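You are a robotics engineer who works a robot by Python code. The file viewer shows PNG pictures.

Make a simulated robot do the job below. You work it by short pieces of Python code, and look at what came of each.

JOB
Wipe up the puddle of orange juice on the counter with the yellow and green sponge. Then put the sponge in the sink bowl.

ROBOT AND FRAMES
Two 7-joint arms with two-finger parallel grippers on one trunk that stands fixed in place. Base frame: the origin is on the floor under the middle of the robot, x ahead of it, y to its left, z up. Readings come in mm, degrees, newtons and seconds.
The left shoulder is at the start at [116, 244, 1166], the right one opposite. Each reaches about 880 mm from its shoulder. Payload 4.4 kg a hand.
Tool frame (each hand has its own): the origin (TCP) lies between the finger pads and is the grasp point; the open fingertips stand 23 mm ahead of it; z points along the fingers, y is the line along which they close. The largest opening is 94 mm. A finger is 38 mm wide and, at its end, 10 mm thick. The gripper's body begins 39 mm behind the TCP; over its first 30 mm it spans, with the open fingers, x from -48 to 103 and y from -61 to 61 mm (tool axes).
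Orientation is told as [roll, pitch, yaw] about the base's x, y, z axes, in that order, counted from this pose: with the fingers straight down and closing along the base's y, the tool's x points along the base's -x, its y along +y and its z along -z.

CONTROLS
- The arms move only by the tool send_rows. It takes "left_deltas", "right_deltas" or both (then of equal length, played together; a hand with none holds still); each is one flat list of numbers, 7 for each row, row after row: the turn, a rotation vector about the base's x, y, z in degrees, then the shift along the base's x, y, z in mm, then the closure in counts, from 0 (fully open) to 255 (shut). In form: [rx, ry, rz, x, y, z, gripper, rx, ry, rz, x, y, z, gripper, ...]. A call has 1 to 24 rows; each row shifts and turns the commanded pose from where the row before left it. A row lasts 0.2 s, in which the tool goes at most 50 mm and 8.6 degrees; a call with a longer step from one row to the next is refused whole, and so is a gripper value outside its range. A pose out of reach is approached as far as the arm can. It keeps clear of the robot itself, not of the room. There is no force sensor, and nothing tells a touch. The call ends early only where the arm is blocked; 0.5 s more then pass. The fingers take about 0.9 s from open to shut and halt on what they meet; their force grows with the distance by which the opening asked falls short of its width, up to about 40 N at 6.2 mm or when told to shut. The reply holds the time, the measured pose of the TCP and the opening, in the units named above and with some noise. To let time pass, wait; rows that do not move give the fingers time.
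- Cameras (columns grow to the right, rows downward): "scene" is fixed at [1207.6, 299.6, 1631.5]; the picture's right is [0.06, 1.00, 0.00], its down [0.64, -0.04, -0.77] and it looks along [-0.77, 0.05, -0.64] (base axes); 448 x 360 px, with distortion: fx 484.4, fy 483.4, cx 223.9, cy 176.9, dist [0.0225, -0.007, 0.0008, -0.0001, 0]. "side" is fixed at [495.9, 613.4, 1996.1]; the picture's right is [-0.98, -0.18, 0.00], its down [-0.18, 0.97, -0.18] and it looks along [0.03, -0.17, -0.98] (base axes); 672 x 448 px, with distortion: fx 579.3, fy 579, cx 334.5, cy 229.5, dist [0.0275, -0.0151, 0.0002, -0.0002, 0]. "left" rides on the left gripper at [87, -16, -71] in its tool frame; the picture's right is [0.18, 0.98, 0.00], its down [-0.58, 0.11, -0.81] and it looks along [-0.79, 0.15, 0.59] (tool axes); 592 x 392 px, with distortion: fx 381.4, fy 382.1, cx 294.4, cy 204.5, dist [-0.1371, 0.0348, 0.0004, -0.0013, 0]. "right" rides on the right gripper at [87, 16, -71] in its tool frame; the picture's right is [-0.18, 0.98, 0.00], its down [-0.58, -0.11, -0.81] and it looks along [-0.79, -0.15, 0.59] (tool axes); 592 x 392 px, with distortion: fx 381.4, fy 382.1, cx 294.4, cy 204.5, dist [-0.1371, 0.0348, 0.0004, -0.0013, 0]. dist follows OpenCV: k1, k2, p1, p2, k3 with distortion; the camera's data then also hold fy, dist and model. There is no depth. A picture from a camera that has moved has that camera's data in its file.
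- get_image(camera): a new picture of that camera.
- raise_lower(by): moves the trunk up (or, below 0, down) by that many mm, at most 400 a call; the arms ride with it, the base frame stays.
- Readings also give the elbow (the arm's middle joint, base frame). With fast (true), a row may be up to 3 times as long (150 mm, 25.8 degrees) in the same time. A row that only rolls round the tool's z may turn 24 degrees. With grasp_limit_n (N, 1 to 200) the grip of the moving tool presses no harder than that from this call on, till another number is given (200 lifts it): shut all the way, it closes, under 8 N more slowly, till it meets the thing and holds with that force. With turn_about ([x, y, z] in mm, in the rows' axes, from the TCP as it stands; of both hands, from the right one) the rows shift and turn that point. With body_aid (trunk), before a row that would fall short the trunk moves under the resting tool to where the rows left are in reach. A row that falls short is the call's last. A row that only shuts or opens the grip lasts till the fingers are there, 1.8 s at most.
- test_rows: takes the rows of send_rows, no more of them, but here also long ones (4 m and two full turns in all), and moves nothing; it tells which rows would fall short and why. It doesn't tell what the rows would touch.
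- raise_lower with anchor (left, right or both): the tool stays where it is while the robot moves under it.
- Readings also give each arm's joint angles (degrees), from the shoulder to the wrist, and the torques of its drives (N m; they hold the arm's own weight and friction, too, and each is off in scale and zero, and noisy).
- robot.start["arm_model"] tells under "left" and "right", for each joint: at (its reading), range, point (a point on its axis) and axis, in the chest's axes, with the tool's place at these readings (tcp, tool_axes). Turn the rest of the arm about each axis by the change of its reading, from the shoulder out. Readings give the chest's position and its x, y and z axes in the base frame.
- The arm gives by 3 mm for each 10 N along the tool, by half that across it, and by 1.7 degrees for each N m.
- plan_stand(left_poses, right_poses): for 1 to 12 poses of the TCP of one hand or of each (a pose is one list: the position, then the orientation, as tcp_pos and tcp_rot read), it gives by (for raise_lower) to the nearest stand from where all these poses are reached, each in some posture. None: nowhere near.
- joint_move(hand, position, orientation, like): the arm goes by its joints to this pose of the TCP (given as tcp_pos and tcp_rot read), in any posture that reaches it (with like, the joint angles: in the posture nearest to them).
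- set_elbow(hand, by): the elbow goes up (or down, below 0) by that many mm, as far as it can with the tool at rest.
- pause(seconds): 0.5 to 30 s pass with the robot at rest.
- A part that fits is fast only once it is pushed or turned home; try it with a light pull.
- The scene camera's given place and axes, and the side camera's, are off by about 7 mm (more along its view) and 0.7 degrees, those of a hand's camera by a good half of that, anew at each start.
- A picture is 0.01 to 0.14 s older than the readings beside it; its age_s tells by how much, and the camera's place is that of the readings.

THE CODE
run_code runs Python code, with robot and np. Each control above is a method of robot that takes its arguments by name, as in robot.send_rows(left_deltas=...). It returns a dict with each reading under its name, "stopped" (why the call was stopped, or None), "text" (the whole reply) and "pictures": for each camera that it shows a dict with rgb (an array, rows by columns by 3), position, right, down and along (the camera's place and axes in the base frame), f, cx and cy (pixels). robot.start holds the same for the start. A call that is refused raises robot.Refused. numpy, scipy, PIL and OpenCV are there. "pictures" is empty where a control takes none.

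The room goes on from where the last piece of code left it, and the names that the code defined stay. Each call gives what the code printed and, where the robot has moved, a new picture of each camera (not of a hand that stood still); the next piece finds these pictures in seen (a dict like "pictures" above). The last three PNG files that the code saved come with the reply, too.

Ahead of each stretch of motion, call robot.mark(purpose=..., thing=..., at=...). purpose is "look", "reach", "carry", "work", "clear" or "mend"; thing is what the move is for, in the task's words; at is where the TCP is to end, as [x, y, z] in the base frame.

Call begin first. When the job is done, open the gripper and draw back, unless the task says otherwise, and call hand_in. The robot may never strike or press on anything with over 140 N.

Request:
begin()

```text
The code runs in /workdir/runs/start0.
clock: 0.0
left_tcp_pos: [325.8, 425.0, 1200.0]
left_tcp_rot: [0.0, 0.1, 0.0]
left_gripper_width: 93.9
left_joint angles: [-26.0, 87.8, 80.5, 134.4, 121.1, -115.2, 44.1]
left_joint torques: [1.5, 12.53, 6.24, -3.88, -0.13, -0.02, 0.11]
left_elbow: [85.9, 617.9, 1196.8]
right_tcp_pos: [458.1, 19.2, 1119.6]
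right_tcp_rot: [0.0, 0.0, 0.0]
right_gripper_width: 94.1
right_joint angles: [103.4, 38.5, -57.5, 120.6, -79.8, 102.3, -74.5]
right_joint torques: [23.65, 6.65, 9.9, -1.83, 0.11, 0.31, -0.13]
right_elbow: [519.3, -314.8, 1204.8]
trunk travel left (down, up): [-175.0, 213.0]
chest position: [104.9, -0.5, 1166.9]
chest axes: [[0.9576, 0.0002, -0.2881], [-0.0002, 1.0, 0.0], [0.2881, 0.0001, 0.9576]]
at 0 s; pictures: scene, right, left, side
```

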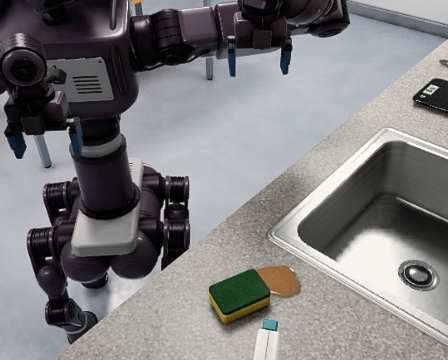

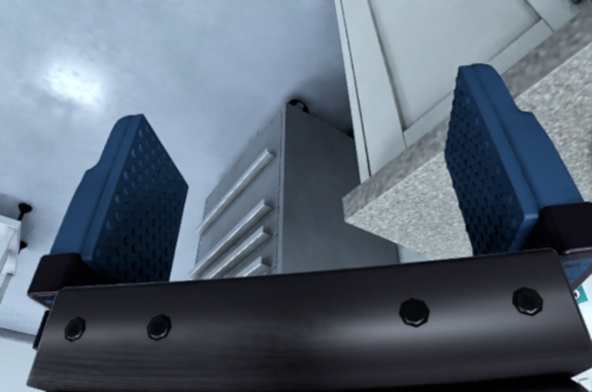

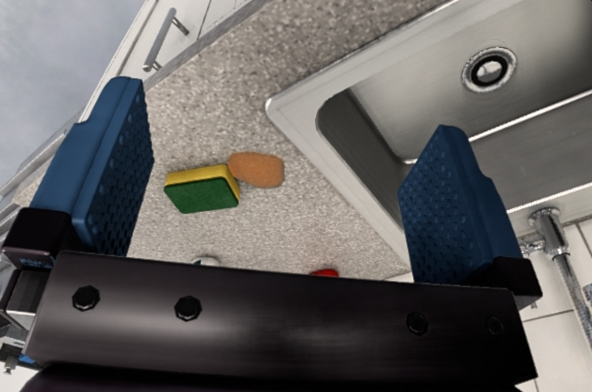

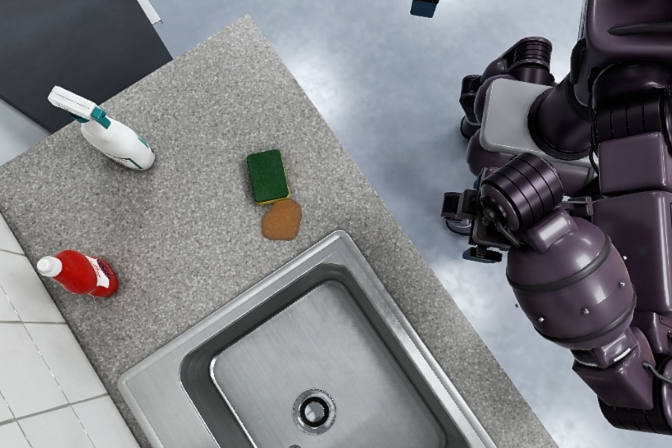

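```python
import cv2, json
from PIL import Image
S=robot.start
print(S.keys())
for k,p in S['pictures'].items():
    print(k,{a:(b if a!='rgb' else b.shape) for a,b in p.items()})
print(S['arm_model'])
def crop(p,box,s,name):
    im=Image.fromarray(np.asarray(p['rgb']).astype(np.uint8)).crop(box)
    im=im.resize((im.width*s,im.height*s),Image.BICUBIC); im.save(name)
P0=S['pictures']
crop(P0['scene'],(190,240,330,350),7,'a.png')
crop(P0['side'],(220,130,340,260),7,'b.png')
crop(P0['left'],(150,130,310,230),7,'c.png')
```

```text
dict_keys(['stopped', 'text', 'clock', 'left_tcp_pos', 'left_tcp_rot', 'left_gripper_width', 'left_joint angles', 'left_joint torques', 'left_elbow', 'right_tcp_pos', 'right_tcp_rot', 'right_gripper_width', 'right_joint angles', 'right_joint torques', 'right_elbow', 'trunk travel left (down, up)', 'chest position', 'chest axes', 'pictures', 'arm_model'])
scene {'position': array([1207.6,  299.6, 1631.5]), 'right': array([0.0647, 0.9979, 0.    ]), 'down': array([ 0.6356, -0.0412, -0.7709]), 'along': array([-0.7693,  0.0498, -0.6369]), 'f': 484.4, 'cx': 223.9, 'cy': 176.9, 'fy': 483.4, 'dist': array([ 0.0225, -0.007 ,  0.0008, -0.0001,  0.    ]), 'model': 'radial', 'age_s': 0.09, 'rgb': (360, 448, 3)}
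right {'position': array([ 371.1,   34. , 1192. ]), 'right': array([ 0.1848,  0.9828, -0.0013]), 'down': array([ 0.5804, -0.1081,  0.8071]), 'along': array([ 0.7931, -0.1499, -0.5904]), 'f': 381.4, 'cx': 294.4, 'cy': 204.5, 'fy': 382.1, 'dist': array([-0.1371,  0.0348,  0.0004, -0.0013,  0.    ]), 'model': 'radial', 'age_s': 0.036, 'rgb': (392, 592, 3)}
left {'position': array([ 240.2,  406.9, 1270.3]), 'right': array([-0.1842,  0.9829, -0.0016]), 'down': array([0.5814, 0.1103, 0.8061]), 'along': array([ 0.7925,  0.1475, -0.5918]), 'f': 381.4, 'cx': 294.4, 'cy': 204.5, 'fy': 382.1, 'dist': array([-0.1371,  0.0348,  0.0004, -0.0013,  0.    ]), 'model': 'radial', 'age_s': 0.034, 'rgb': (392, 592, 3)}
side {'position': array([ 495.9,  613.4, 1996.1]), 'right': array([-0.9828, -0.1847,  0.    ]), 'down': array([-0.1818,  0.9673, -0.1768]), 'along': array([ 0.0327, -0.1738, -0.9842]), 'f': 579.3, 'cx': 334.5, 'cy': 229.5, 'fy': 579.0, 'dist': array([ 0.0275, -0.0151,  0.0002, -0.0002,  0.    ]), 'model': 'radial', 'age_s': 0.106, 'rgb': (448, 672, 3)}
{'left': {'at': [-26.02, 87.82, 80.48, 134.39, 121.08, -115.17, 44.07], 'range': [[-66.0, 170.0], [-23.0, 147.0], [-147.0, 147.0], [2.0, 144.0], [-164.0, 164.0], [-115.0, 115.0], [-172.0, 172.0]], 'point': [[20.0, 170.8, 0.0], [10.4, 244.1, 2.1], [-5.9, 355.2, 1.4], [-26.4, 617.3, 26.1], [37.9, 571.9, 110.0], [155.3, 423.9, 249.7], [171.2, 423.9, 197.0]], 'axis': [[0.0, -0.9553, -0.2955], [0.8986, 0.1296, -0.4191], [0.1455, -0.9893, 0.006], [0.8178, 0.1169, -0.5635], [-0.4997, 0.63, -0.5945], [-0.6667, -0.7179, -0.2003], [-0.288, 0.0002, 0.9576]], 'slides': [False, False, False, False, False, False, False], 'tcp': [202.0, 423.9, 94.6], 'tool_axes': [[-0.9576, 0.0008, -0.288], [0.0008, 1.0, 0.0], [0.288, -0.0002, -0.9576]]}, 'right':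 {'at': [103.43, 38.55, -57.52, 120.63, -79.82, 102.26, -74.46], 'range': [[-66.0, 170.0], [-23.0, 147.0], [-147.0, 147.0], [2.0, 144.0], [-164.0, 164.0], [-115.0, 115.0], [-172.0, 172.0]], 'point': [[20.0, -170.8, 0.0], [41.3, -236.8, 25.7], [143.0, -268.7, 61.0], [385.9, -313.8, 154.0], [379.0, -202.5, 182.2], [305.7, 18.8, 212.3], [321.6, 18.8, 159.6]], 'axis': [[0.0, -0.9553, 0.2955], [0.2323, -0.2874, -0.9292], [0.9058, -0.284, 0.3143], [-0.3862, -0.2487, 0.8882], [-0.3116, 0.9415, 0.1281], [-0.9228, -0.2677, -0.2772], [0.2877, 0.0001, -0.9577]], 'slides': [False, False, False, False, False, False, False], 'tcp': [352.3, 18.8, 57.1], 'tool_axes': [[-0.9577, 0.0003, -0.2877], [0.0003, 1.0, 0.0002], [0.2877, 0.0001, -0.9577]]}}
at 0 s; pictures: a.png, b.png, c.png
```

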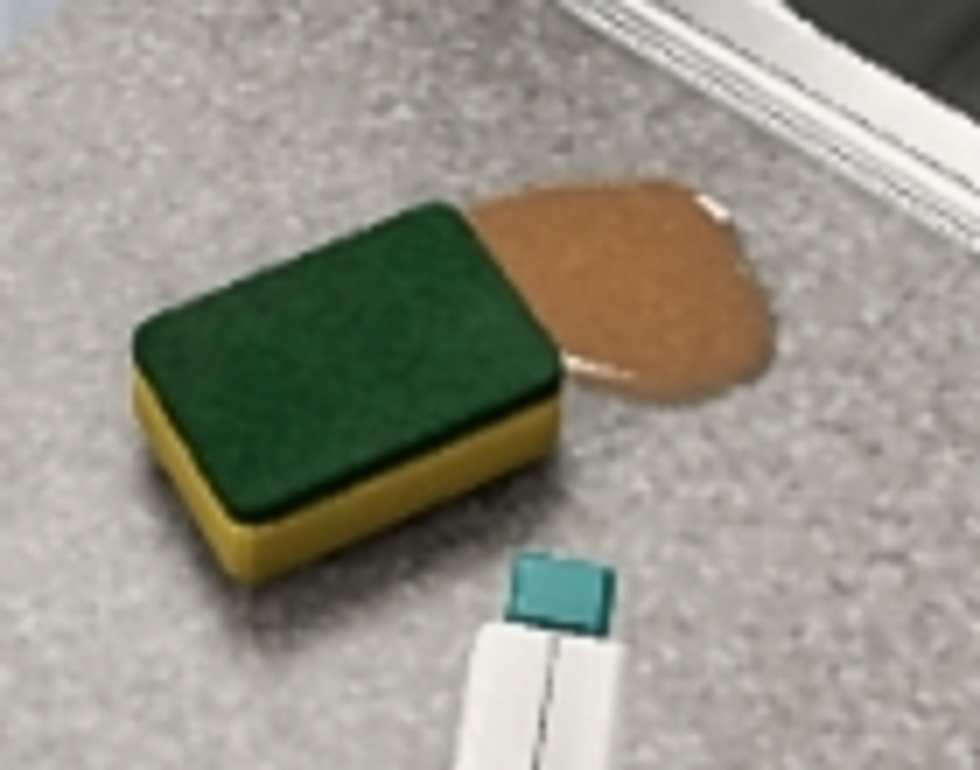

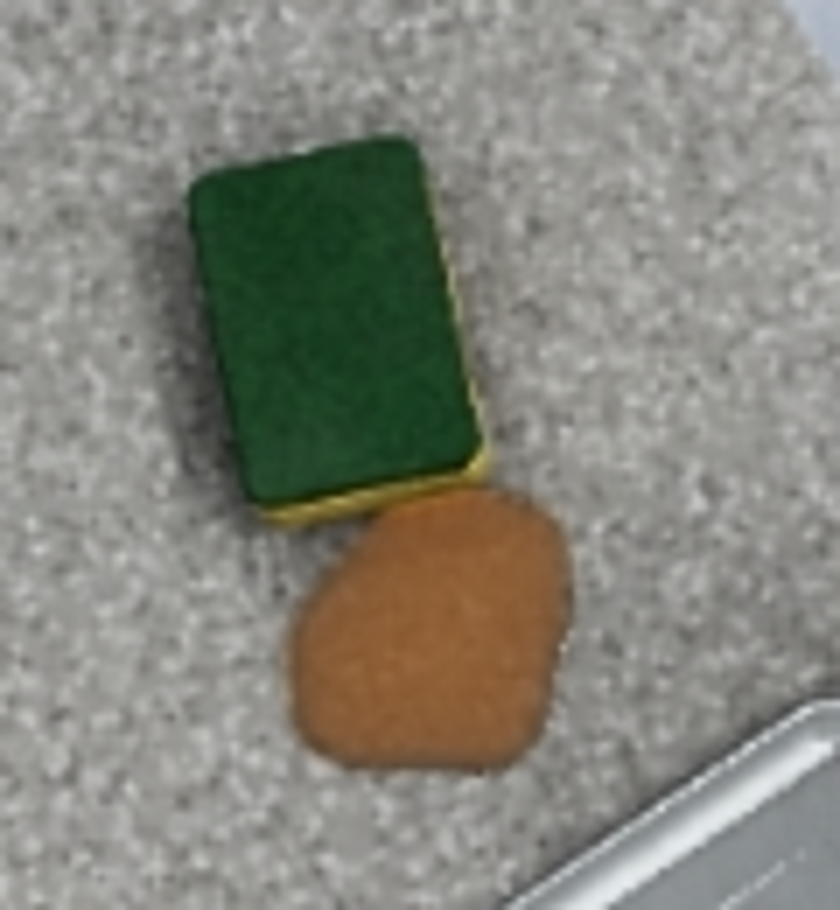

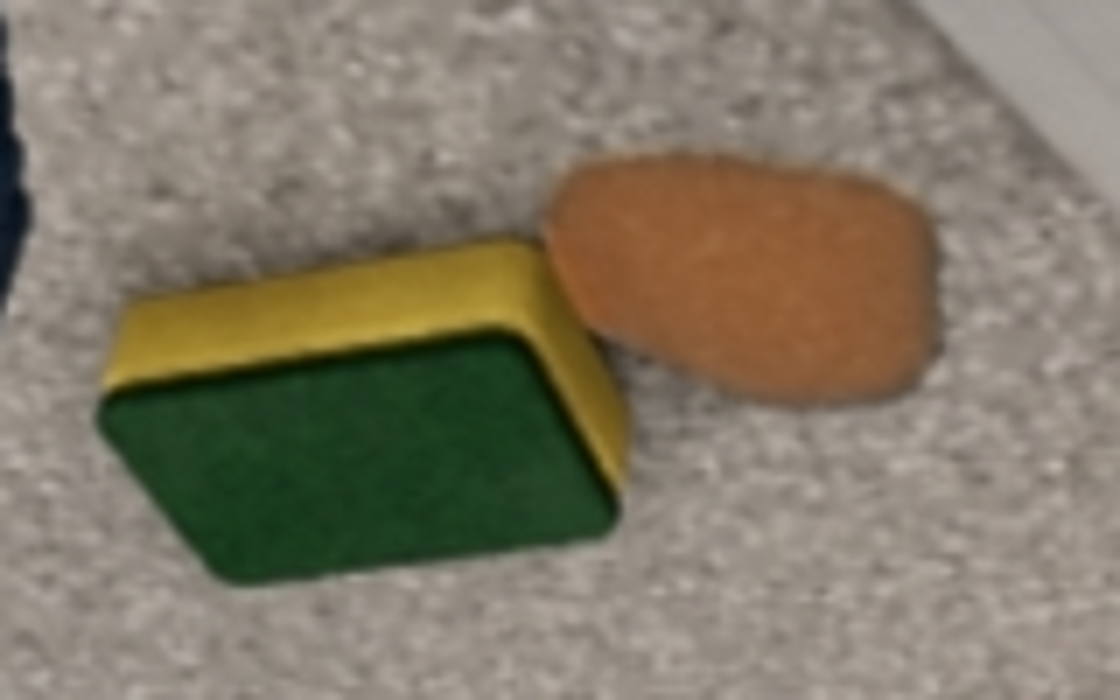

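```python
def KD(p):
    return np.array([[p['f'],0,p['cx']],[0,p['fy'],p['cy']],[0,0,1.]]),np.array(p['dist'],float)
def Rm(p): return np.array([p['right'],p['down'],p['along']],float)
def ray(p,uv):
    K,D=KD(p)
    n=cv2.undistortPointsIter(np.array([[uv]],float),K,D,None,None,(cv2.TERM_CRITERIA_COUNT|cv2.TERM_CRITERIA_EPS,100,1e-9))[0,0]
    d=Rm(p).T@np.array([n[0],n[1],1]); return np.array(p['position'],float),d/np.linalg.norm(d)
def proj(p,X):
    K,D=KD(p); X=np.atleast_2d(X).astype(float)
    c=(X-np.array(p['position']))@Rm(p).T
    return cv2.projectPoints(c,np.zeros(3),np.zeros(3),K,D)[0][:,0]
def onz(p,uv,z):
    o,d=ray(p,uv); return o+d*(z-o[2])/d[2]
def tri(obs):
    A=np.zeros((3,3));b=np.zeros(3);rs=[]
    for p,uv in obs:
        o,d=ray(p,uv);M=np.eye(3)-np.outer(d,d);A+=M;b+=M@o;rs.append((o,M))
    X=np.linalg.solve(A,b)
    return X.round(1),[round(float(np.linalg.norm(M@(X-o))),1) for o,M in rs]
sc=lambda u,v:(190+(u+.5)/7-.5,240+(v+.5)/7-.5)
sd=lambda u,v:(220+(u+.5)/7-.5,130+(v+.5)/7-.5)
lf=lambda u,v:(150+(u+.5)/7-.5,130+(v+.5)/7-.5)
# top corners (virtual sharp): near-right(robot side, -y), near-left, far-left, far-right
cs={'nr':(sc(122,332),sd(416,128),lf(88,398)),
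'nl':(sc(447,192),sd(485,466),lf(518,326)),
'fl':(sc(572,368),sd(250,512),lf(630,533)),
'fr':(sc(240,532),sd(184,178),lf(222,590))}
for k,(a,b,c) in cs.items():
    print(k,tri([(P0['scene'],a),(P0['side'],b),(P0['left'],c)]),tri([(P0['scene'],a),(P0['side'],b)]),tri([(P0['left'],c),(P0['side'],b)]),tri([(P0['left'],c),(P0['scene'],a)]))
print('bottom fr', onz(P0['scene'],sc(245,590),860))
print('drain',tri([(P0['scene'],(418,274)),(P0['side'],(314,411)),(P0['left'],(489,70))]))
print('rim corner',tri([(P0['scene'],(267,235)),(P0['side'],(342,229)),(P0['left'],(265,104))]))
for k in P0: 
    im=Image.fromarray(P0[k]['rgb']); 
for k,n in (('scene','a'),('side','b'),('left','c')):
    im=Image.fromarray(P0[k]['rgb']); im.resize((im.width*2,im.height*2),Image.BICUBIC).save(n+'.png')
```

```text
nr (array([668.8, 299.3, 941.6]), [7.1, 9.0, 3.0]) (array([666.5, 297.5, 935.3]), [7.5, 7.5]) (array([661.8, 299.2, 951.2]), [4.1, 4.1]) (array([673.9, 302.4, 940.9]), [2.1, 2.1])
nl (array([631.1, 385.5, 942.4]), [6.6, 6.6, 2.3]) (array([629. , 385.6, 937.2]), [6.1, 6.1]) (array([625.1, 384. , 950.6]), [1.3, 1.3]) (array([635.6, 387.6, 941.8]), [3.0, 3.0])
fl (array([690. , 410.2, 944.6]), [6.5, 7.2, 2.4]) (array([688.1, 410. , 938.7]), [6.3, 6.3]) (array([683. , 408.6, 953.2]), [1.7, 1.7]) (array([695.1, 412.5, 944.3]), [2.2, 2.2])
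fr (array([728.6, 324.2, 942.6]), [8.3, 9.4, 3.4]) (array([726.1, 323.1, 934.1]), [8.0, 8.0]) (array([719.3, 323.8, 953.6]), [2.9, 2.9]) (array([735.1, 327.1, 942.4]), [3.1, 3.1])
bottom fr [696.72526351 333.89223013 860.        ]
drain (array([515.9, 781.5, 748.8]), [9.4, 9.4, 3.6])
rim corner (array([524.7, 425.2, 914. ]), [8.2, 9.2, 3.0])
at 0 s; pictures: a.png, b.png, c.png
```

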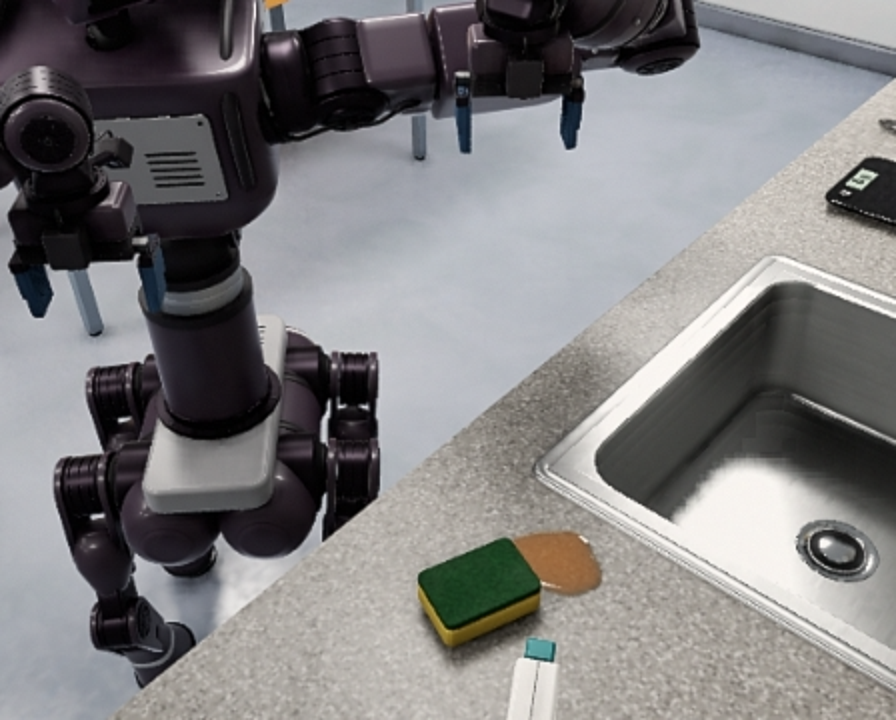

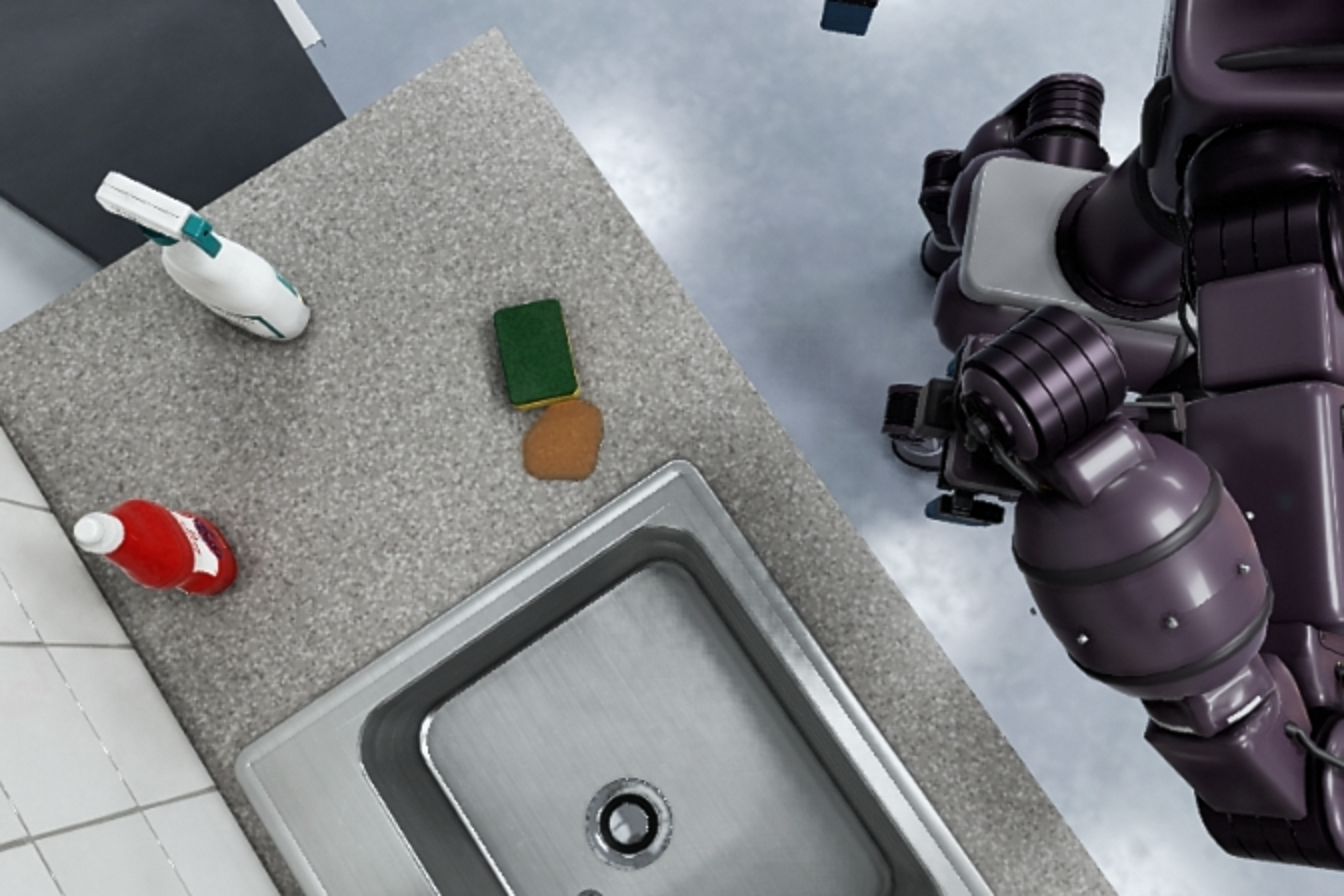

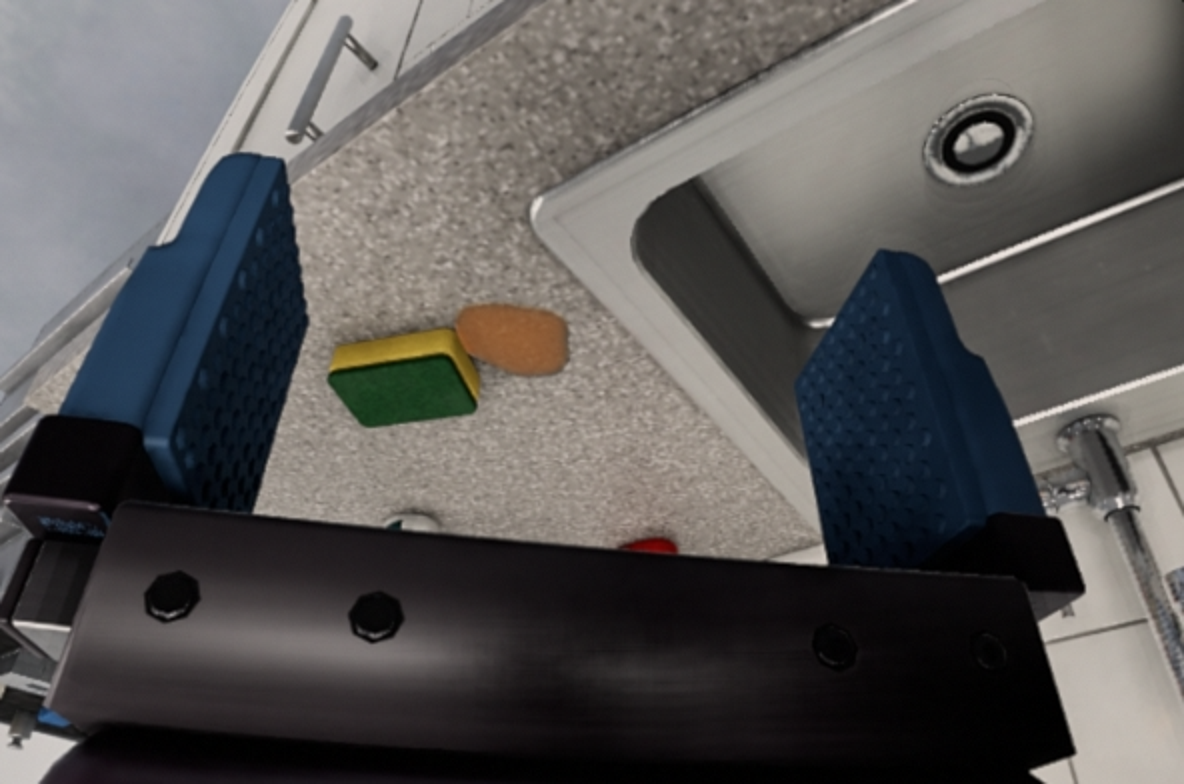

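```python
zc=910
for n,uv in dict(rimc=(342,229),rimfar=(118,381),rimfront=(495,447),bowl_c=(340,262),bowl_far=(180,368),spray=(142,155),soap=(103,282),ccorner=(248,13),cedge=(556,447),spout=(295,446)).items():
    print(n,onz(P0['side'],uv,zc).round())
for n,uv in dict(rimc=(267,235),rim2=(386,127),rim3=(447,340),bowl1=(298,234),bowl2=(392,140)).items():
    print('scene',n,onz(P0['scene'],uv,zc).round())
for n,uv in dict(tap=(545,218),rimc=(265,104)).items():
    print('left',n,onz(P0['left'],uv,zc).round())
print('spray head',tri([(P0['scene'],(270,324)),(P0['side'],(104,122))]))
for yaw in (-67,113):
    r=robot.test_rows(left_deltas=[0,0,yaw,354,-70,-150,0, 0,0,0,0,0,-107,0, 0,0,0,-40,80,0,0, 0,0,0,0,0,80,0, 0,0,0,-90,230,0,0, 0,0,0,0,0,-230,0])
    print(yaw,r['text'])
```

```text
rimc [518. 418. 910.]
rimfar [866. 768. 910.]
rimfront [179. 755. 910.]
bowl_c [510. 481. 910.]
bowl_far [761. 725. 910.]
spray [927. 346. 910.]
soap [938. 599. 910.]
ccorner [787.  14. 910.]
cedge [ 73. 734. 910.]
spout [529. 819. 910.]
scene rimc [528. 432. 910.]
scene rim2 [155. 801. 910.]
scene rim3 [783. 697. 910.]
scene bowl1 [529. 495. 910.]
scene bowl2 [215. 797. 910.]
left tap [679. 945. 910.]
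left rimc [532. 426. 910.]
spray head (array([ 897.2,  369.4, 1158.9]), [2.0, 2.0])
-67 left hand would fall short: row 2, 6 (row 2: joint 1, 2 at its end (1 is at the shoulder); short by 11.0 mm and 0.0 degrees; another posture of the arm reaches the last pose; with body_aid the robot looks for a place from which the rows are in reach)
113 left hand would fall short: row 2, 6 (row 2: joint 1, 2 at its end (1 is at the shoulder); short by 11.0 mm and 0.0 degrees; another posture of the arm reaches the last pose; with body_aid the robot looks for a place from which the rows are in reach)
at 0 s; pictures: scene, side
```

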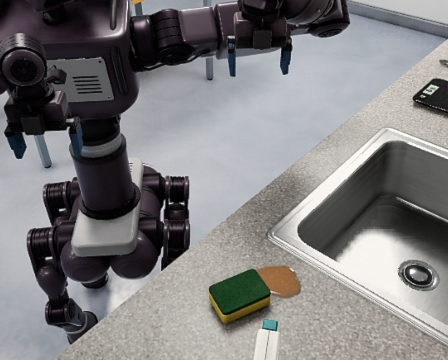

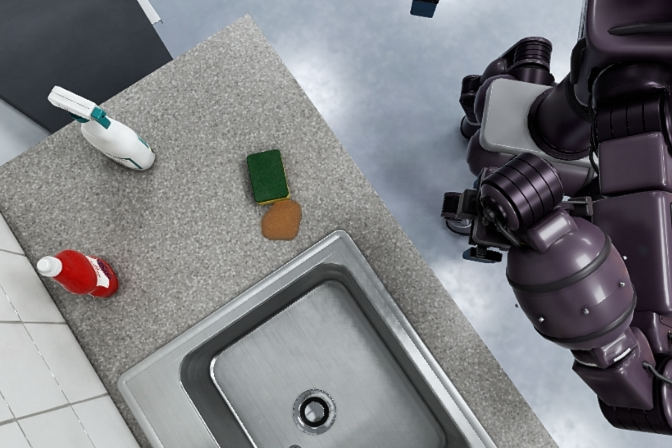

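```python
from scipy.spatial.transform import Rotation as Rot
from scipy.optimize import least_squares
AM=S['arm_model']['left']
def fk(q,chest=None,axes=None,full=False):
    chest=np.array(S['chest position'] if chest is None else chest); axes=np.array(S['chest axes'] if axes is None else axes)
    R=np.eye(3);t=np.zeros(3);pts=[]
    for i in range(7):
        a=np.array(AM['axis'][i]);a/=np.linalg.norm(a);p=np.array(AM['point'][i])
        pts.append(R@p+t)
        Ri=Rot.from_rotvec(a*np.radians(q[i]-AM['at'][i])).as_matrix()
        t=R@(p-Ri@p)+t;R=R@Ri
    C=axes.T
    pos=C@(R@np.array(AM['tcp'])+t)+chest; T=C@R@np.array(AM['tool_axes']).T
    if full: return pos,T,np.array([C@x+chest for x in pts])
    return pos,T
T0=np.diag([-1.,1,-1])
def Rt(rpy): return Rot.from_euler('xyz',rpy,degrees=True).as_matrix()@T0
print(fk(AM['at'],full=True))
rg=np.array(AM['range'])
def ik(pos,rpy,q0,w=0.02):
    Tt=Rt(rpy)
    def f(q):
        p,T=fk(q)
        return np.r_[p-pos,Rot.from_matrix(T@Tt.T).as_rotvec()*300,w*(q-q0)]
    r=least_squares(f,np.clip(q0,rg[:,0]+1,rg[:,1]-1),bounds=(rg[:,0],rg[:,1]))
    return r.x,np.linalg.norm(r.fun[:6])
rng=np.random.default_rng(0)
for pos in ([680,355,943],[640,430,943],[530,660,800]):
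  for yaw in (-67,113):
    print(pos,yaw)
    out=[]
    for i in range(10):
        q0=rng.uniform(rg[:,0],rg[:,1])*0.7
        q,e=ik(np.array(pos,float),[0,0,yaw],q0)
        if e<1: print('   ',q.round(),'elbow',fk(q,full=True)[2][3].round(),'margin',np.minimum(q-rg[:,0],rg[:,1]-q).min().round())
print(robot.plan_stand(left_poses=[[680,355,943,0,0,-67],[640,430,943,0,0,-67],[530,660,800,0,0,-45]]))
```

```text
(array([ 325.50468,  423.44986, 1199.29276]), array([[-9.99970720e-01,  5.66080000e-04, -9.57200000e-05],
       [ 5.79680000e-04,  1.00000016e+00, -2.38160000e-04],
       [ 9.57600000e-05, -2.30480000e-04, -9.99970560e-01]]), array([[ 124.01784,  170.304  , 1161.138  ],
       [ 115.41523,  243.60229, 1165.91472],
       [  99.58246,  354.69896, 1169.94043],
       [  87.01531,  616.79733, 1199.4992 ],
       [ 172.76966,  571.41858, 1261.31701],
       [ 325.46907,  423.45603, 1361.27079],
       [ 325.51204,  423.45394, 1306.22448]]))
[680, 355, 943] -67
    [ 130.   62. -147.   91.  -50.   44.  135.] elbow [ 434.  428. 1339.] margin 0.0
    [ 130.    8.  147.   91. -112.  -56. -124.] elbow [ 496.  126. 1290.] margin 0.0
    [  98.  -12.   95.   92.  -74.  -96. -126.] elbow [ 476.   75. 1080.] margin 11.0
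    [  56.   57.  -24.   91. -114.  106.  144.] elbow [ 376.  501. 1024.] margin 9.0
    [  53.   47.  -11.   91. -126.  115.  138.] elbow [378. 467. 976.] margin 0.0
    [  53.   47.  -11.   91.   54. -115.  -42.] elbow [378. 467. 976.] margin 0.0
    [  53.   47.  -11.   91.   54. -115.  -42.] elbow [378. 467. 976.] margin 0.0
[680, 355, 943] 113
    [ 83.  74. -72.  92. -89.  79. -31.] elbow [ 388.  529. 1173.] margin 36.0
    [ 130.    8.  147.   91.   68.   56. -124.] elbow [ 496.  126. 1290.] margin 0.0
    [  59.   62.  -32.   91. -108.  100.  -34.] elbow [ 376.  515. 1054.] margin 15.0
    [  78.   -8.   64.   92.  127.  115. -116.] elbow [451. 128. 976.] margin 0.0
    [  53.   47.  -11.   91.   54. -115.  138.] elbow [378. 467. 976.] margin 0.0
    [ 95.  76. -91.  92.  98. -70. 149.] elbow [ 396.  520. 1217.] margin 23.0
    [  78.   -8.   64.   92.  127.  115. -116.] elbow [451. 128. 976.] margin 0.0
[640, 430, 943] -67
    [  44.   53.   -3.   94.   56. -115.  -48.] elbow [328. 509. 975.] margin 0.0
    [ 48.  69. -23.  95.  74. -99. -40.] elbow [ 320.  556. 1059.] margin 16.0
    [119.   4. 128.  95.  84.  70.  41.] elbow [ 510.  130. 1220.] margin 19.0
    [  45.   60.  -11.   94. -115.  108.  136.] elbow [ 323.  534. 1011.] margin 7.0
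    [  44.   53.   -3.   94. -124.  115.  132.] elbow [328. 508. 975.] margin 0.0
    [-66. 138.  59.  86. 113. -59. -45.] elbow [ 348.  514. 1274.] margin 0.0
    [  46.   65.  -17.   94. -110.  103.  138.] elbow [ 321.  547. 1036.] margin 12.0
[640, 430, 943] 113
    [ 69.  83. -59.  95. -90.  80. -38.] elbow [ 328.  570. 1166.] margin 35.0
    [  90.   -6.   88.   96.  -69. -103.   45.] elbow [ 484.  127. 1041.] margin 12.0
    [  44.   53.   -3.   94.   56. -115.  132.] elbow [328. 508. 975.] margin 0.0
    [ 73.  84. -64.  96.  91. -78. 142.] elbow [ 330.  568. 1178.] margin 30.0
    [ 59.  79. -43.  95.  84. -87. 142.] elbow [ 323.  570. 1127.] margin 28.0
    [ 82.  85. -76.  96. -85.  73. -38.] elbow [ 335.  564. 1202.] margin 42.0
    [  77.   -3.   70.   96.  125.  115. -128.] elbow [461. 163. 975.] margin 0.0
[530, 660, 800] -67
    [ 92.  29. 129.  76.  97.  69.  22.] elbow [ 503.  339. 1092.] margin 18.0
    [  77.   92. -108.   77.  -63.   44.  103.] elbow [ 287.  588. 1199.] margin 39.0
    [ 62.  92. -86.  77. -70.  49. 106.] elbow [ 268.  596. 1180.] margin 55.0
    [ 75.  20. 104.  77. 121.  89.  29.] elbow [466. 320. 985.] margin 26.0
    [ 63.  92. -89.  77. 110. -49. -75.] elbow [ 270.  595. 1182.] margin 54.0
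    [ 47.  91. -66.  76. -77.  54. 107.] elbow [ 250.  602. 1158.] margin 56.0
    [  31.   35.   42.   76. -164.  109.   77.] elbow [262. 456. 878.] margin 0.0
    [ 43.  90. -60.  76. -79.  56. 108.] elbow [ 245.  603. 1151.] margin 57.0
    [ 52.  92. -74.  77. -75.  52. 107.] elbow [ 257.  600. 1167.] margin 55.0
    [  88.   90. -124.   76.  -55.   40.   99.] elbow [ 306.  578. 1214.] margin 23.0
[530, 660, 800] 113
    [ 72.  20. 100.  77. -55. -92.  31.] elbow [456. 321. 970.] margin 23.0
    [  84.   91. -118.   76.  -59.   42.  -79.] elbow [ 298.  582. 1208.] margin 29.0
    [ 21.  51.  19.  75.  46. -98.  95.] elbow [208. 534. 933.] margin 17.0
    [  42.   26.   58.   76.   -7. -110.   61.] elbow [319. 400. 872.] margin 5.0
    [ 56.  92. -79.  77. 107. -51. 106.] elbow [ 261.  598. 1173.] margin 55.0
    [ 45.  91. -62.  76. -78.  55. -72.] elbow [ 247.  603. 1154.] margin 56.0
    [  38.   28.   53.   76.   -0. -111.   66.] elbow [301. 416. 870.] margin 4.0
    [ 75.  21. 105.  77. -60. -88.  29.] elbow [468. 320. 988.] margin 27.0
    [ 44.  90. -61.  76. 101. -56. 108.] elbow [ 246.  603. 1152.] margin 57.0
    [ 31.  86. -40.  76. -87.  62. -71.] elbow [ 226.  606. 1121.] margin 53.0
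{'stopped': None, 'text': 'by: -100.0', 'by': -100.0, 'pictures': {}}
at 0 s; pictures: scene, side
```

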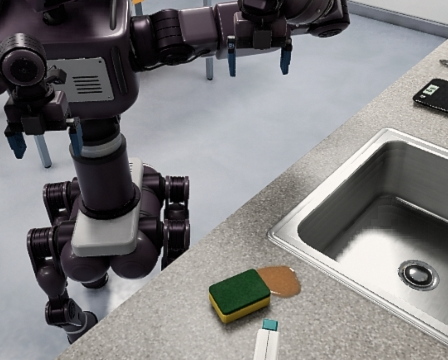

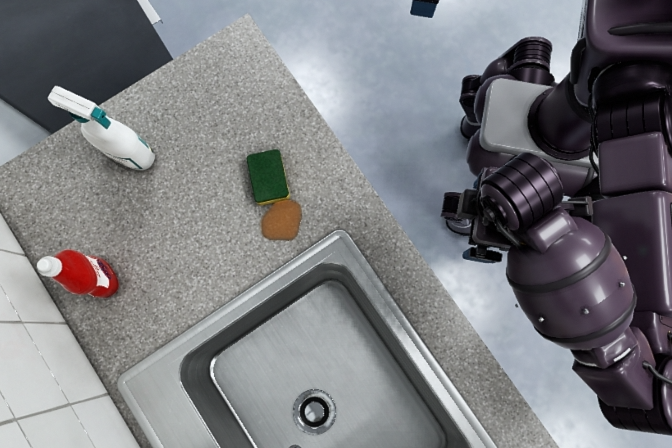

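```python
q0=np.array(AM['at'])
pre=np.array([680,355,1040.])
qp,e=ik(pre,[0,0,-67],np.array([83,74,-72,92,91,-79,-31.]))
print(qp.round(),e)
for s in np.linspace(0,1,11):
    p,T,pts=fk(q0+(qp-q0)*s,full=True); print(round(s,1),p.round(),T[:,2].round(2),pts[3].round())
for poses in ([[680,355,943,0,0,-67]],[[640,430,943,0,0,-67]],[[530,660,800,0,0,-45]],[[500,640,800,0,0,-67]],[[500,640,790,0,0,-45]],[[680,355,1040,0,0,-67]]):
    print(poses,robot.plan_stand(left_poses=poses)['text'])
```

```text
[ 90.  78. -69.  93.  96. -88. -31.] 0.0010222240318776723
0.0 [ 326.  423. 1199.] [-0. -0. -1.] [  87.  617. 1199.]
0.1 [ 360.  429. 1181.] [ 0.01 -0.11 -0.99] [ 109.  620. 1175.]
0.2 [ 398.  430. 1160.] [ 0.   -0.2  -0.98] [ 136.  620. 1154.]
0.3 [ 437.  425. 1138.] [-0.01 -0.27 -0.96] [ 167.  617. 1138.]
0.4 [ 477.  414. 1117.] [-0.02 -0.31 -0.95] [ 201.  612. 1127.]
0.5 [ 517.  398. 1096.] [-0.04 -0.33 -0.94] [ 237.  603. 1124.]
0.6 [ 554.  381. 1076.] [-0.05 -0.31 -0.95] [ 272.  593. 1128.]
0.7 [ 589.  365. 1060.] [-0.06 -0.27 -0.96] [ 306.  579. 1139.]
0.8 [ 622.  352. 1047.] [-0.05 -0.21 -0.98] [ 337.  565. 1158.]
0.9 [ 652.  348. 1039.] [-0.04 -0.12 -0.99] [ 362.  549. 1182.]
1.0 [ 680.  355. 1040.] [ 0. -0. -1.] [ 382.  532. 1213.]
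[[680, 355, 943, 0, 0, -67]] by: 0.0
[[640, 430, 943, 0, 0, -67]] by: 0.0
[[530, 660, 800, 0, 0, -45]] by: -100.0
[[500, 640, 800, 0, 0, -67]] by: -100.0
[[500, 640, 790, 0, 0, -45]] by: -100.0
[[680, 355, 1040, 0, 0, -67]] by: 0.0
at 0 s; pictures: scene, side
```

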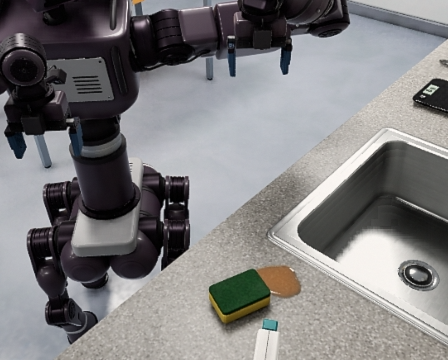

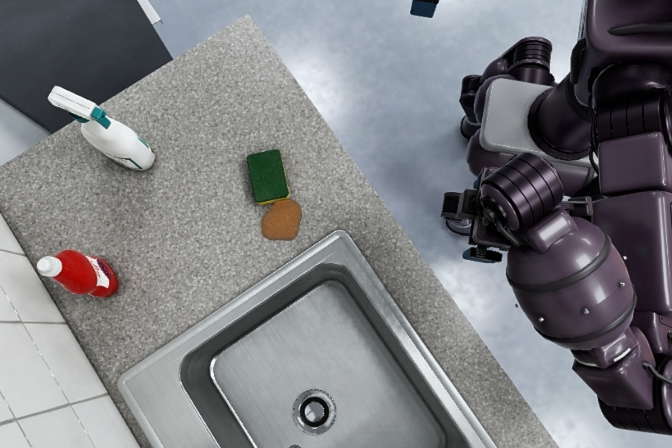

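```python
pre=np.array([657,410,1020.])
qp,e=ik(pre,[0,0,-67],np.array([75,78,-62,94,91,-85,-33.]))
print(qp.round(),e)
robot.mark(purpose='reach',thing='yellow and green sponge',at=[680,355,943])
r=robot.joint_move(hand='left',position=pre.tolist(),orientation=[0,0,-67],like=qp.tolist())
print(r['text'])
```

```text
[ 78.  83. -59.  95.  93. -88. -36.] 0.0005922655829786773
clock: 5.5
left_tcp_pos: [656.4, 410.7, 1020.5]
left_tcp_rot: [-0.1, 0.0, -66.9]
left_gripper_width: 93.9
left_joint angles: [75.5, 81.5, -55.2, 94.1, 92.2, -89.5, -36.1]
left_joint torques: [20.96, 12.83, 9.83, -0.8, -0.24, -0.15, 0.07]
left_elbow: [344.5, 559.9, 1187.5]
right_tcp_pos: [457.8, 19.3, 1121.5]
right_tcp_rot: [0.0, 0.0, 0.0]
right_gripper_width: 94.1
right_joint angles: [103.2, 38.5, -57.7, 120.5, -80.0, 102.2, -74.6]
right_joint torques: [21.95, 6.99, 9.35, -1.46, 0.08, 0.13, -0.05]
right_elbow: [518.7, -314.9, 1203.7]
trunk travel left (down, up): [-175.0, 213.0]
chest position: [103.5, -0.3, 1168.9]
chest axes: [[0.9588, 0.0, -0.2842], [0.0, 1.0, 0.0001], [0.2842, -0.0001, 0.9588]]
at 5 s; pictures: scene, left, side
```

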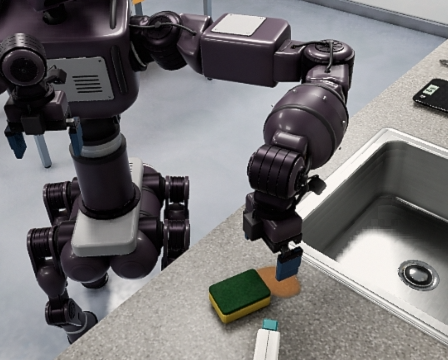

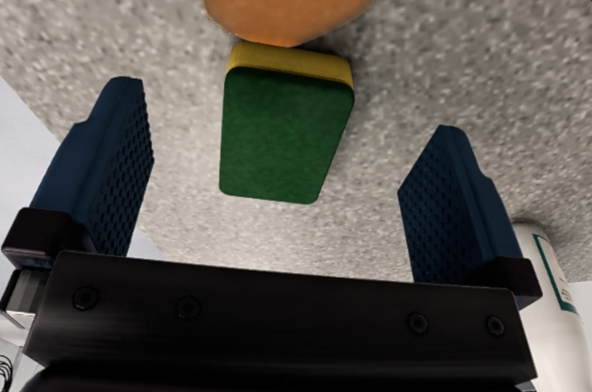

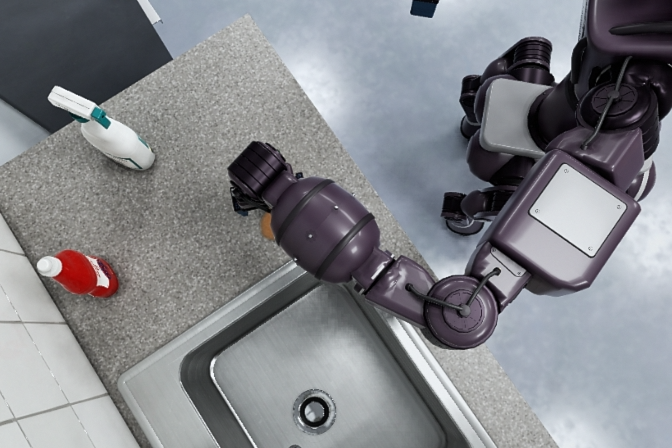

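```python
P1=dict(seen); R1=r
print({a:b for a,b in P1['left'].items() if a!='rgb'})
crop(P1['left'],(190,0,390,220),5,'a.png')
crop(P1['scene'],(190,190,340,340),7,'b.png')
crop(P1['left'],(0,0,592,392),2,'c.png')
```

```text
{'position': array([ 608.7,  482.8, 1092.7]), 'right': array([ 0.8313,  0.5558, -0.0039]), 'down': array([ 0.3317, -0.4906,  0.8058]), 'along': array([ 0.4459, -0.6711, -0.5922]), 'f': 381.4, 'cx': 294.4, 'cy': 204.5, 'fy': 382.1, 'dist': array([-0.1371,  0.0348,  0.0004, -0.0013,  0.    ]), 'model': 'radial', 'age_s': 0.034}
at 5 s; pictures: a.png, b.png, c.png
```

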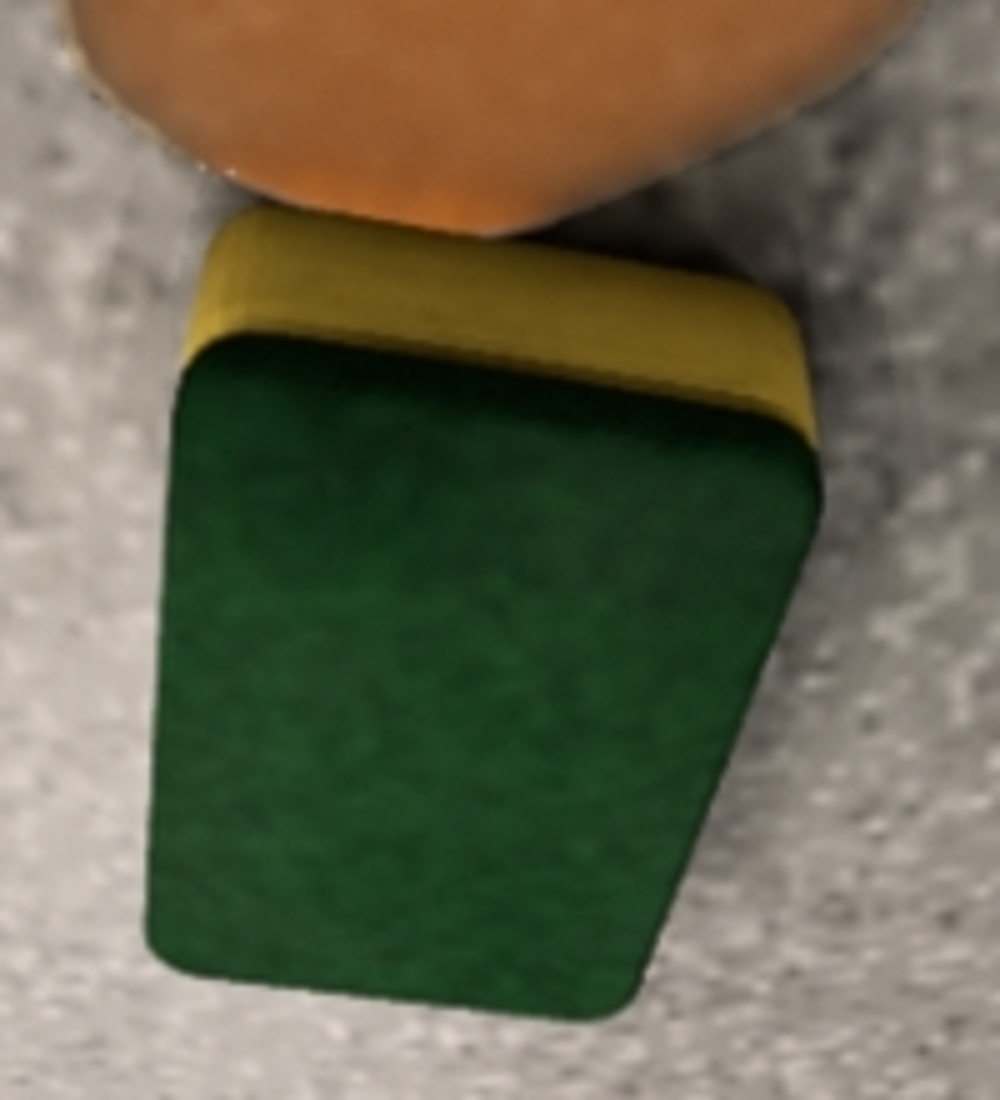

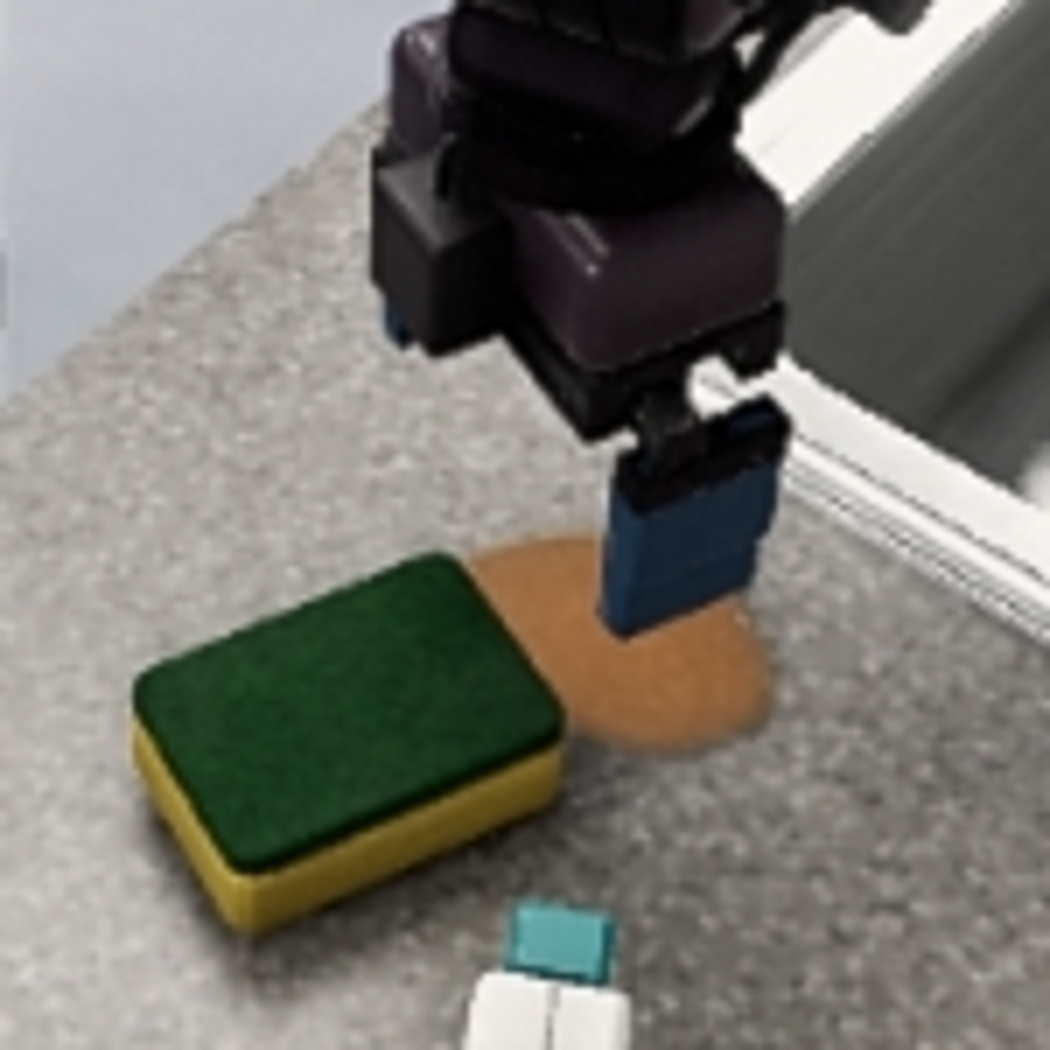

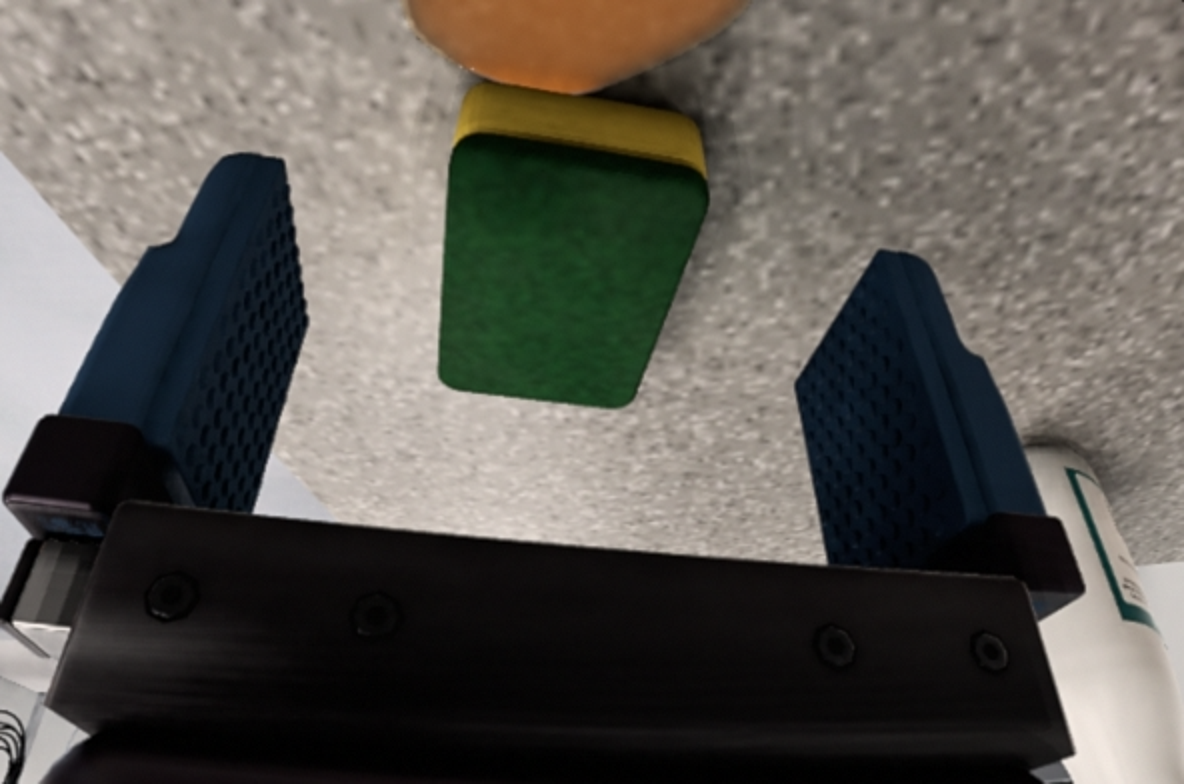

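```python
l1=lambda u,v:(190+(u+.5)/5-.5,(v+.5)/5-.5)
s1=lambda u,v:(190+(u+.5)/7-.5,190+(v+.5)/7-.5)
h2=lambda u,v:((u+.5)/2-.5,(v+.5)/2-.5)
def tool(r,pts): 
    return np.array(r['left_tcp_pos'])+np.atleast_2d(pts)@Rt(r['left_tcp_rot']).T
tips=np.array([[19,-47,23],[-19,-47,23],[19,47,23],[-19,47,23.]])
tipuv=np.array([h2(284,158),h2(308,322),h2(882,249),h2(795,385)])
print(proj(P1['left'],tool(R1,tips)).round(1),tipuv)
print(proj(P1['scene'],tool(R1,[[-19,57,23],[19,57,23]])).round(1),s1(625,640),s1(755,585))
def corr(p,d,hand=False):
    q=dict(p); R=Rm(p)
    q['position']=np.array(p['position'])+R.T@d[:3]
    R2=Rot.from_rotvec(np.radians(d[3:])).as_matrix()@R
    q['right'],q['down'],q['along']=R2
    return q
top1={'nr':l1(143,972),'nl':l1(174,352),'fl':l1(836,458),'fr':l1(625,1030)}
sg={'nr':(-1,-1),'nl':(-1,1),'fl':(1,1),'fr':(1,-1)}
def box(b,k,top=True):
    cx,cy,yaw,W,L,H,z=b; a=np.radians(yaw)
    u=np.array([np.cos(a),np.sin(a),0]);v=np.array([-np.sin(a),np.cos(a),0])
    return np.array([cx,cy,z+(H if top else 0)])+u*sg[k][0]*W/2+v*sg[k][1]*L/2
def res(x):
    b=x[:7];dsc,dsd,dh=x[7:13],x[13:19],x[19:25]; dr=x[25:28]; rc=x[28:31]
    A=corr(P0['scene'],dsc);B=corr(P0['side'],dsd);C=corr(P0['left'],dh);D=corr(P1['left'],dh)
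    o=[]
    for k,(a,bb,c) in cs.items():
        X=box(b,k)
        o+=[(proj(A,X)[0]-a)/.7,(proj(B,X)[0]-bb)/.7,(proj(C,X)[0]-c)/1.2,(proj(D,X)[0]-top1[k])/1.5]
    o+=[(proj(A,box(b,'fr',False))[0]-sc(243,597))/.8,(proj(C,box(b,'nl',False))[0]-lf(532,232))/1.2,(proj(C,box(b,'nr',False))[0]-lf(120,300))/1.2,
        (proj(D,box(b,'nl',False))[0]-l1(218,194))/1.5,(proj(D,box(b,'fl',False))[0]-l1(800,284))/1.5]
    o+=[((proj(D,tool(R1,tips))-tipuv)/5).ravel()]
    o+=[((proj(A,tool(R1,[[-19,57,23],[19,57,23]]))-np.array([s1(625,640),s1(755,585)]))/1.5).ravel()]
    o+=[(proj(A,dr)[0]-(418,274))/1.5,(proj(B,dr)[0]-(314,411))/1.5,(proj(C,dr)[0]-(489,70))/2]
    o+=[(proj(A,rc)[0]-(267,235))/2,(proj(B,rc)[0]-(342,229))/2,(proj(C,rc)[0]-(265,104))/2]
    o+=[dsc/[5,5,8,.5,.5,.5],dsd/[5,5,8,.5,.5,.5],dh/[2.5,2.5,3,.3,.3,.3]]
    return np.concatenate(o)
x0=np.r_[680,355,23,64,94,30,910,np.zeros(18),516,781,749,525,425,912]
sol=least_squares(res,x0); x=sol.x
cov=np.linalg.inv(sol.jac.T@sol.jac)
print(x[:7].round(1),np.sqrt(np.diag(cov))[:7].round(1));print(x[7:25].reshape(3,6).round(2),x[25:].round(1),sol.cost, np.abs(sol.fun).max())
BX=x[:7];dsc,dsd,dh=x[7:13],x[13:19],x[19:25]
```

```text
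[[143.9  57.3]
 [155.6 149.5]
 [449.4 106.3]
 [402.7 180.9]] [[141.75  78.75]
 [153.75 160.75]
 [440.75 124.25]
 [397.25 192.25]]
[[275.6 282.5]
 [295.3 274.2]] (278.8571428571429, 281.0) (297.42857142857144, 273.1428571428571)
[684.2 353.7  23.5  63.6  94.4  29.4 909.8] [0.8 1.  0.4 0.7 0.8 1.  1.9]
[[-0.71 -0.5  -0.56  0.1   0.25 -0.6 ]
 [-2.06  0.02  0.54  0.17  0.42  0.16]
 [ 1.77 -4.4  -3.67  0.04  0.15  0.17]] [518.  783.6 738.5 527.7 424.6 907.7] 14.073236630864132 1.7582181044258125
at 5 s; pictures: none, as the robot has not moved
```

```python
ZC=910.
def cc(p,name): return corr(p,{'scene':dsc,'side':dsd,'left':dh}[name])
def topview(p,name,x0=500,x1=800,y0=270,y1=570,s=3,z=None):
    # picture: columns = -y (left is +y), rows = -x (up is +x)
    z=ZC if z is None else z
    xs=x1-(np.arange(int((x1-x0)*s))+.5)/s; ys=y1-(np.arange(int((y1-y0)*s))+.5)/s
    X,Y=np.meshgrid(xs,ys,indexing='ij')
    pts=np.c_[X.ravel(),Y.ravel(),np.full(X.size,z)]
    uv=proj(cc(p,name),pts).astype(np.float32).reshape(X.shape+(2,))
    im=cv2.remap(np.ascontiguousarray(p['rgb']),uv[...,0],uv[...,1],cv2.INTER_CUBIC)
    return im,X,Y
def grid(im,x0=500,x1=800,y0=270,y1=570,s=3,step=50):
    im=im.copy()
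    for xx in range(int(np.ceil(x0/step)*step),x1,step):
        r_=int((x1-xx)*s); cv2.line(im,(0,r_),(im.shape[1],r_),(0,0,255),1); cv2.putText(im,str(xx),(2,r_-2),0,.5,(0,0,255),1)
    for yy in range(int(np.ceil(y0/step)*step),y1,step):
        c=int((y1-yy)*s); cv2.line(im,(c,0),(c,im.shape[0]),(0,0,255),1); cv2.putText(im,str(yy),(c+2,14),0,.5,(0,0,255),1)
    return im
def omask(im):
    h=cv2.cvtColor(im,cv2.COLOR_RGB2HSV)
    return (h[...,0]>6)&(h[...,0]<19)&(h[...,1]>85)&(h[...,2]>70)
a=np.radians(BX[2]);U=np.array([np.cos(a),np.sin(a)]);V=np.array([-np.sin(a),np.cos(a)])
for n,f in (('side','a'),('scene','b'),('left','c')):
    im,X,Y=topview(P0[n],n); m=omask(im)
    pts=np.c_[X[m],Y[m]]; uvv=np.c_[(pts-BX[:2])@U,(pts-BX[:2])@V]
    print(n,pts.mean(0).round(1),m.sum()/9,np.percentile(uvv,[.1,99.9],axis=0).round(1).tolist())
    Image.fromarray(grid(im)).save(f+'.png')
```

```text
side [644.1 428. ] 4823.111111111111 [[-46.1, 46.2], [33.9, 123.1]]
scene [644.5 433.3] 3935.1111111111113 [[-44.8, 61.0], [35.0, 120.4]]
left [643.8 427.5] 4980.555555555556 [[-47.0, 17.6], [34.2, 123.2]]
at 5 s; pictures: a.png, b.png, c.png
```

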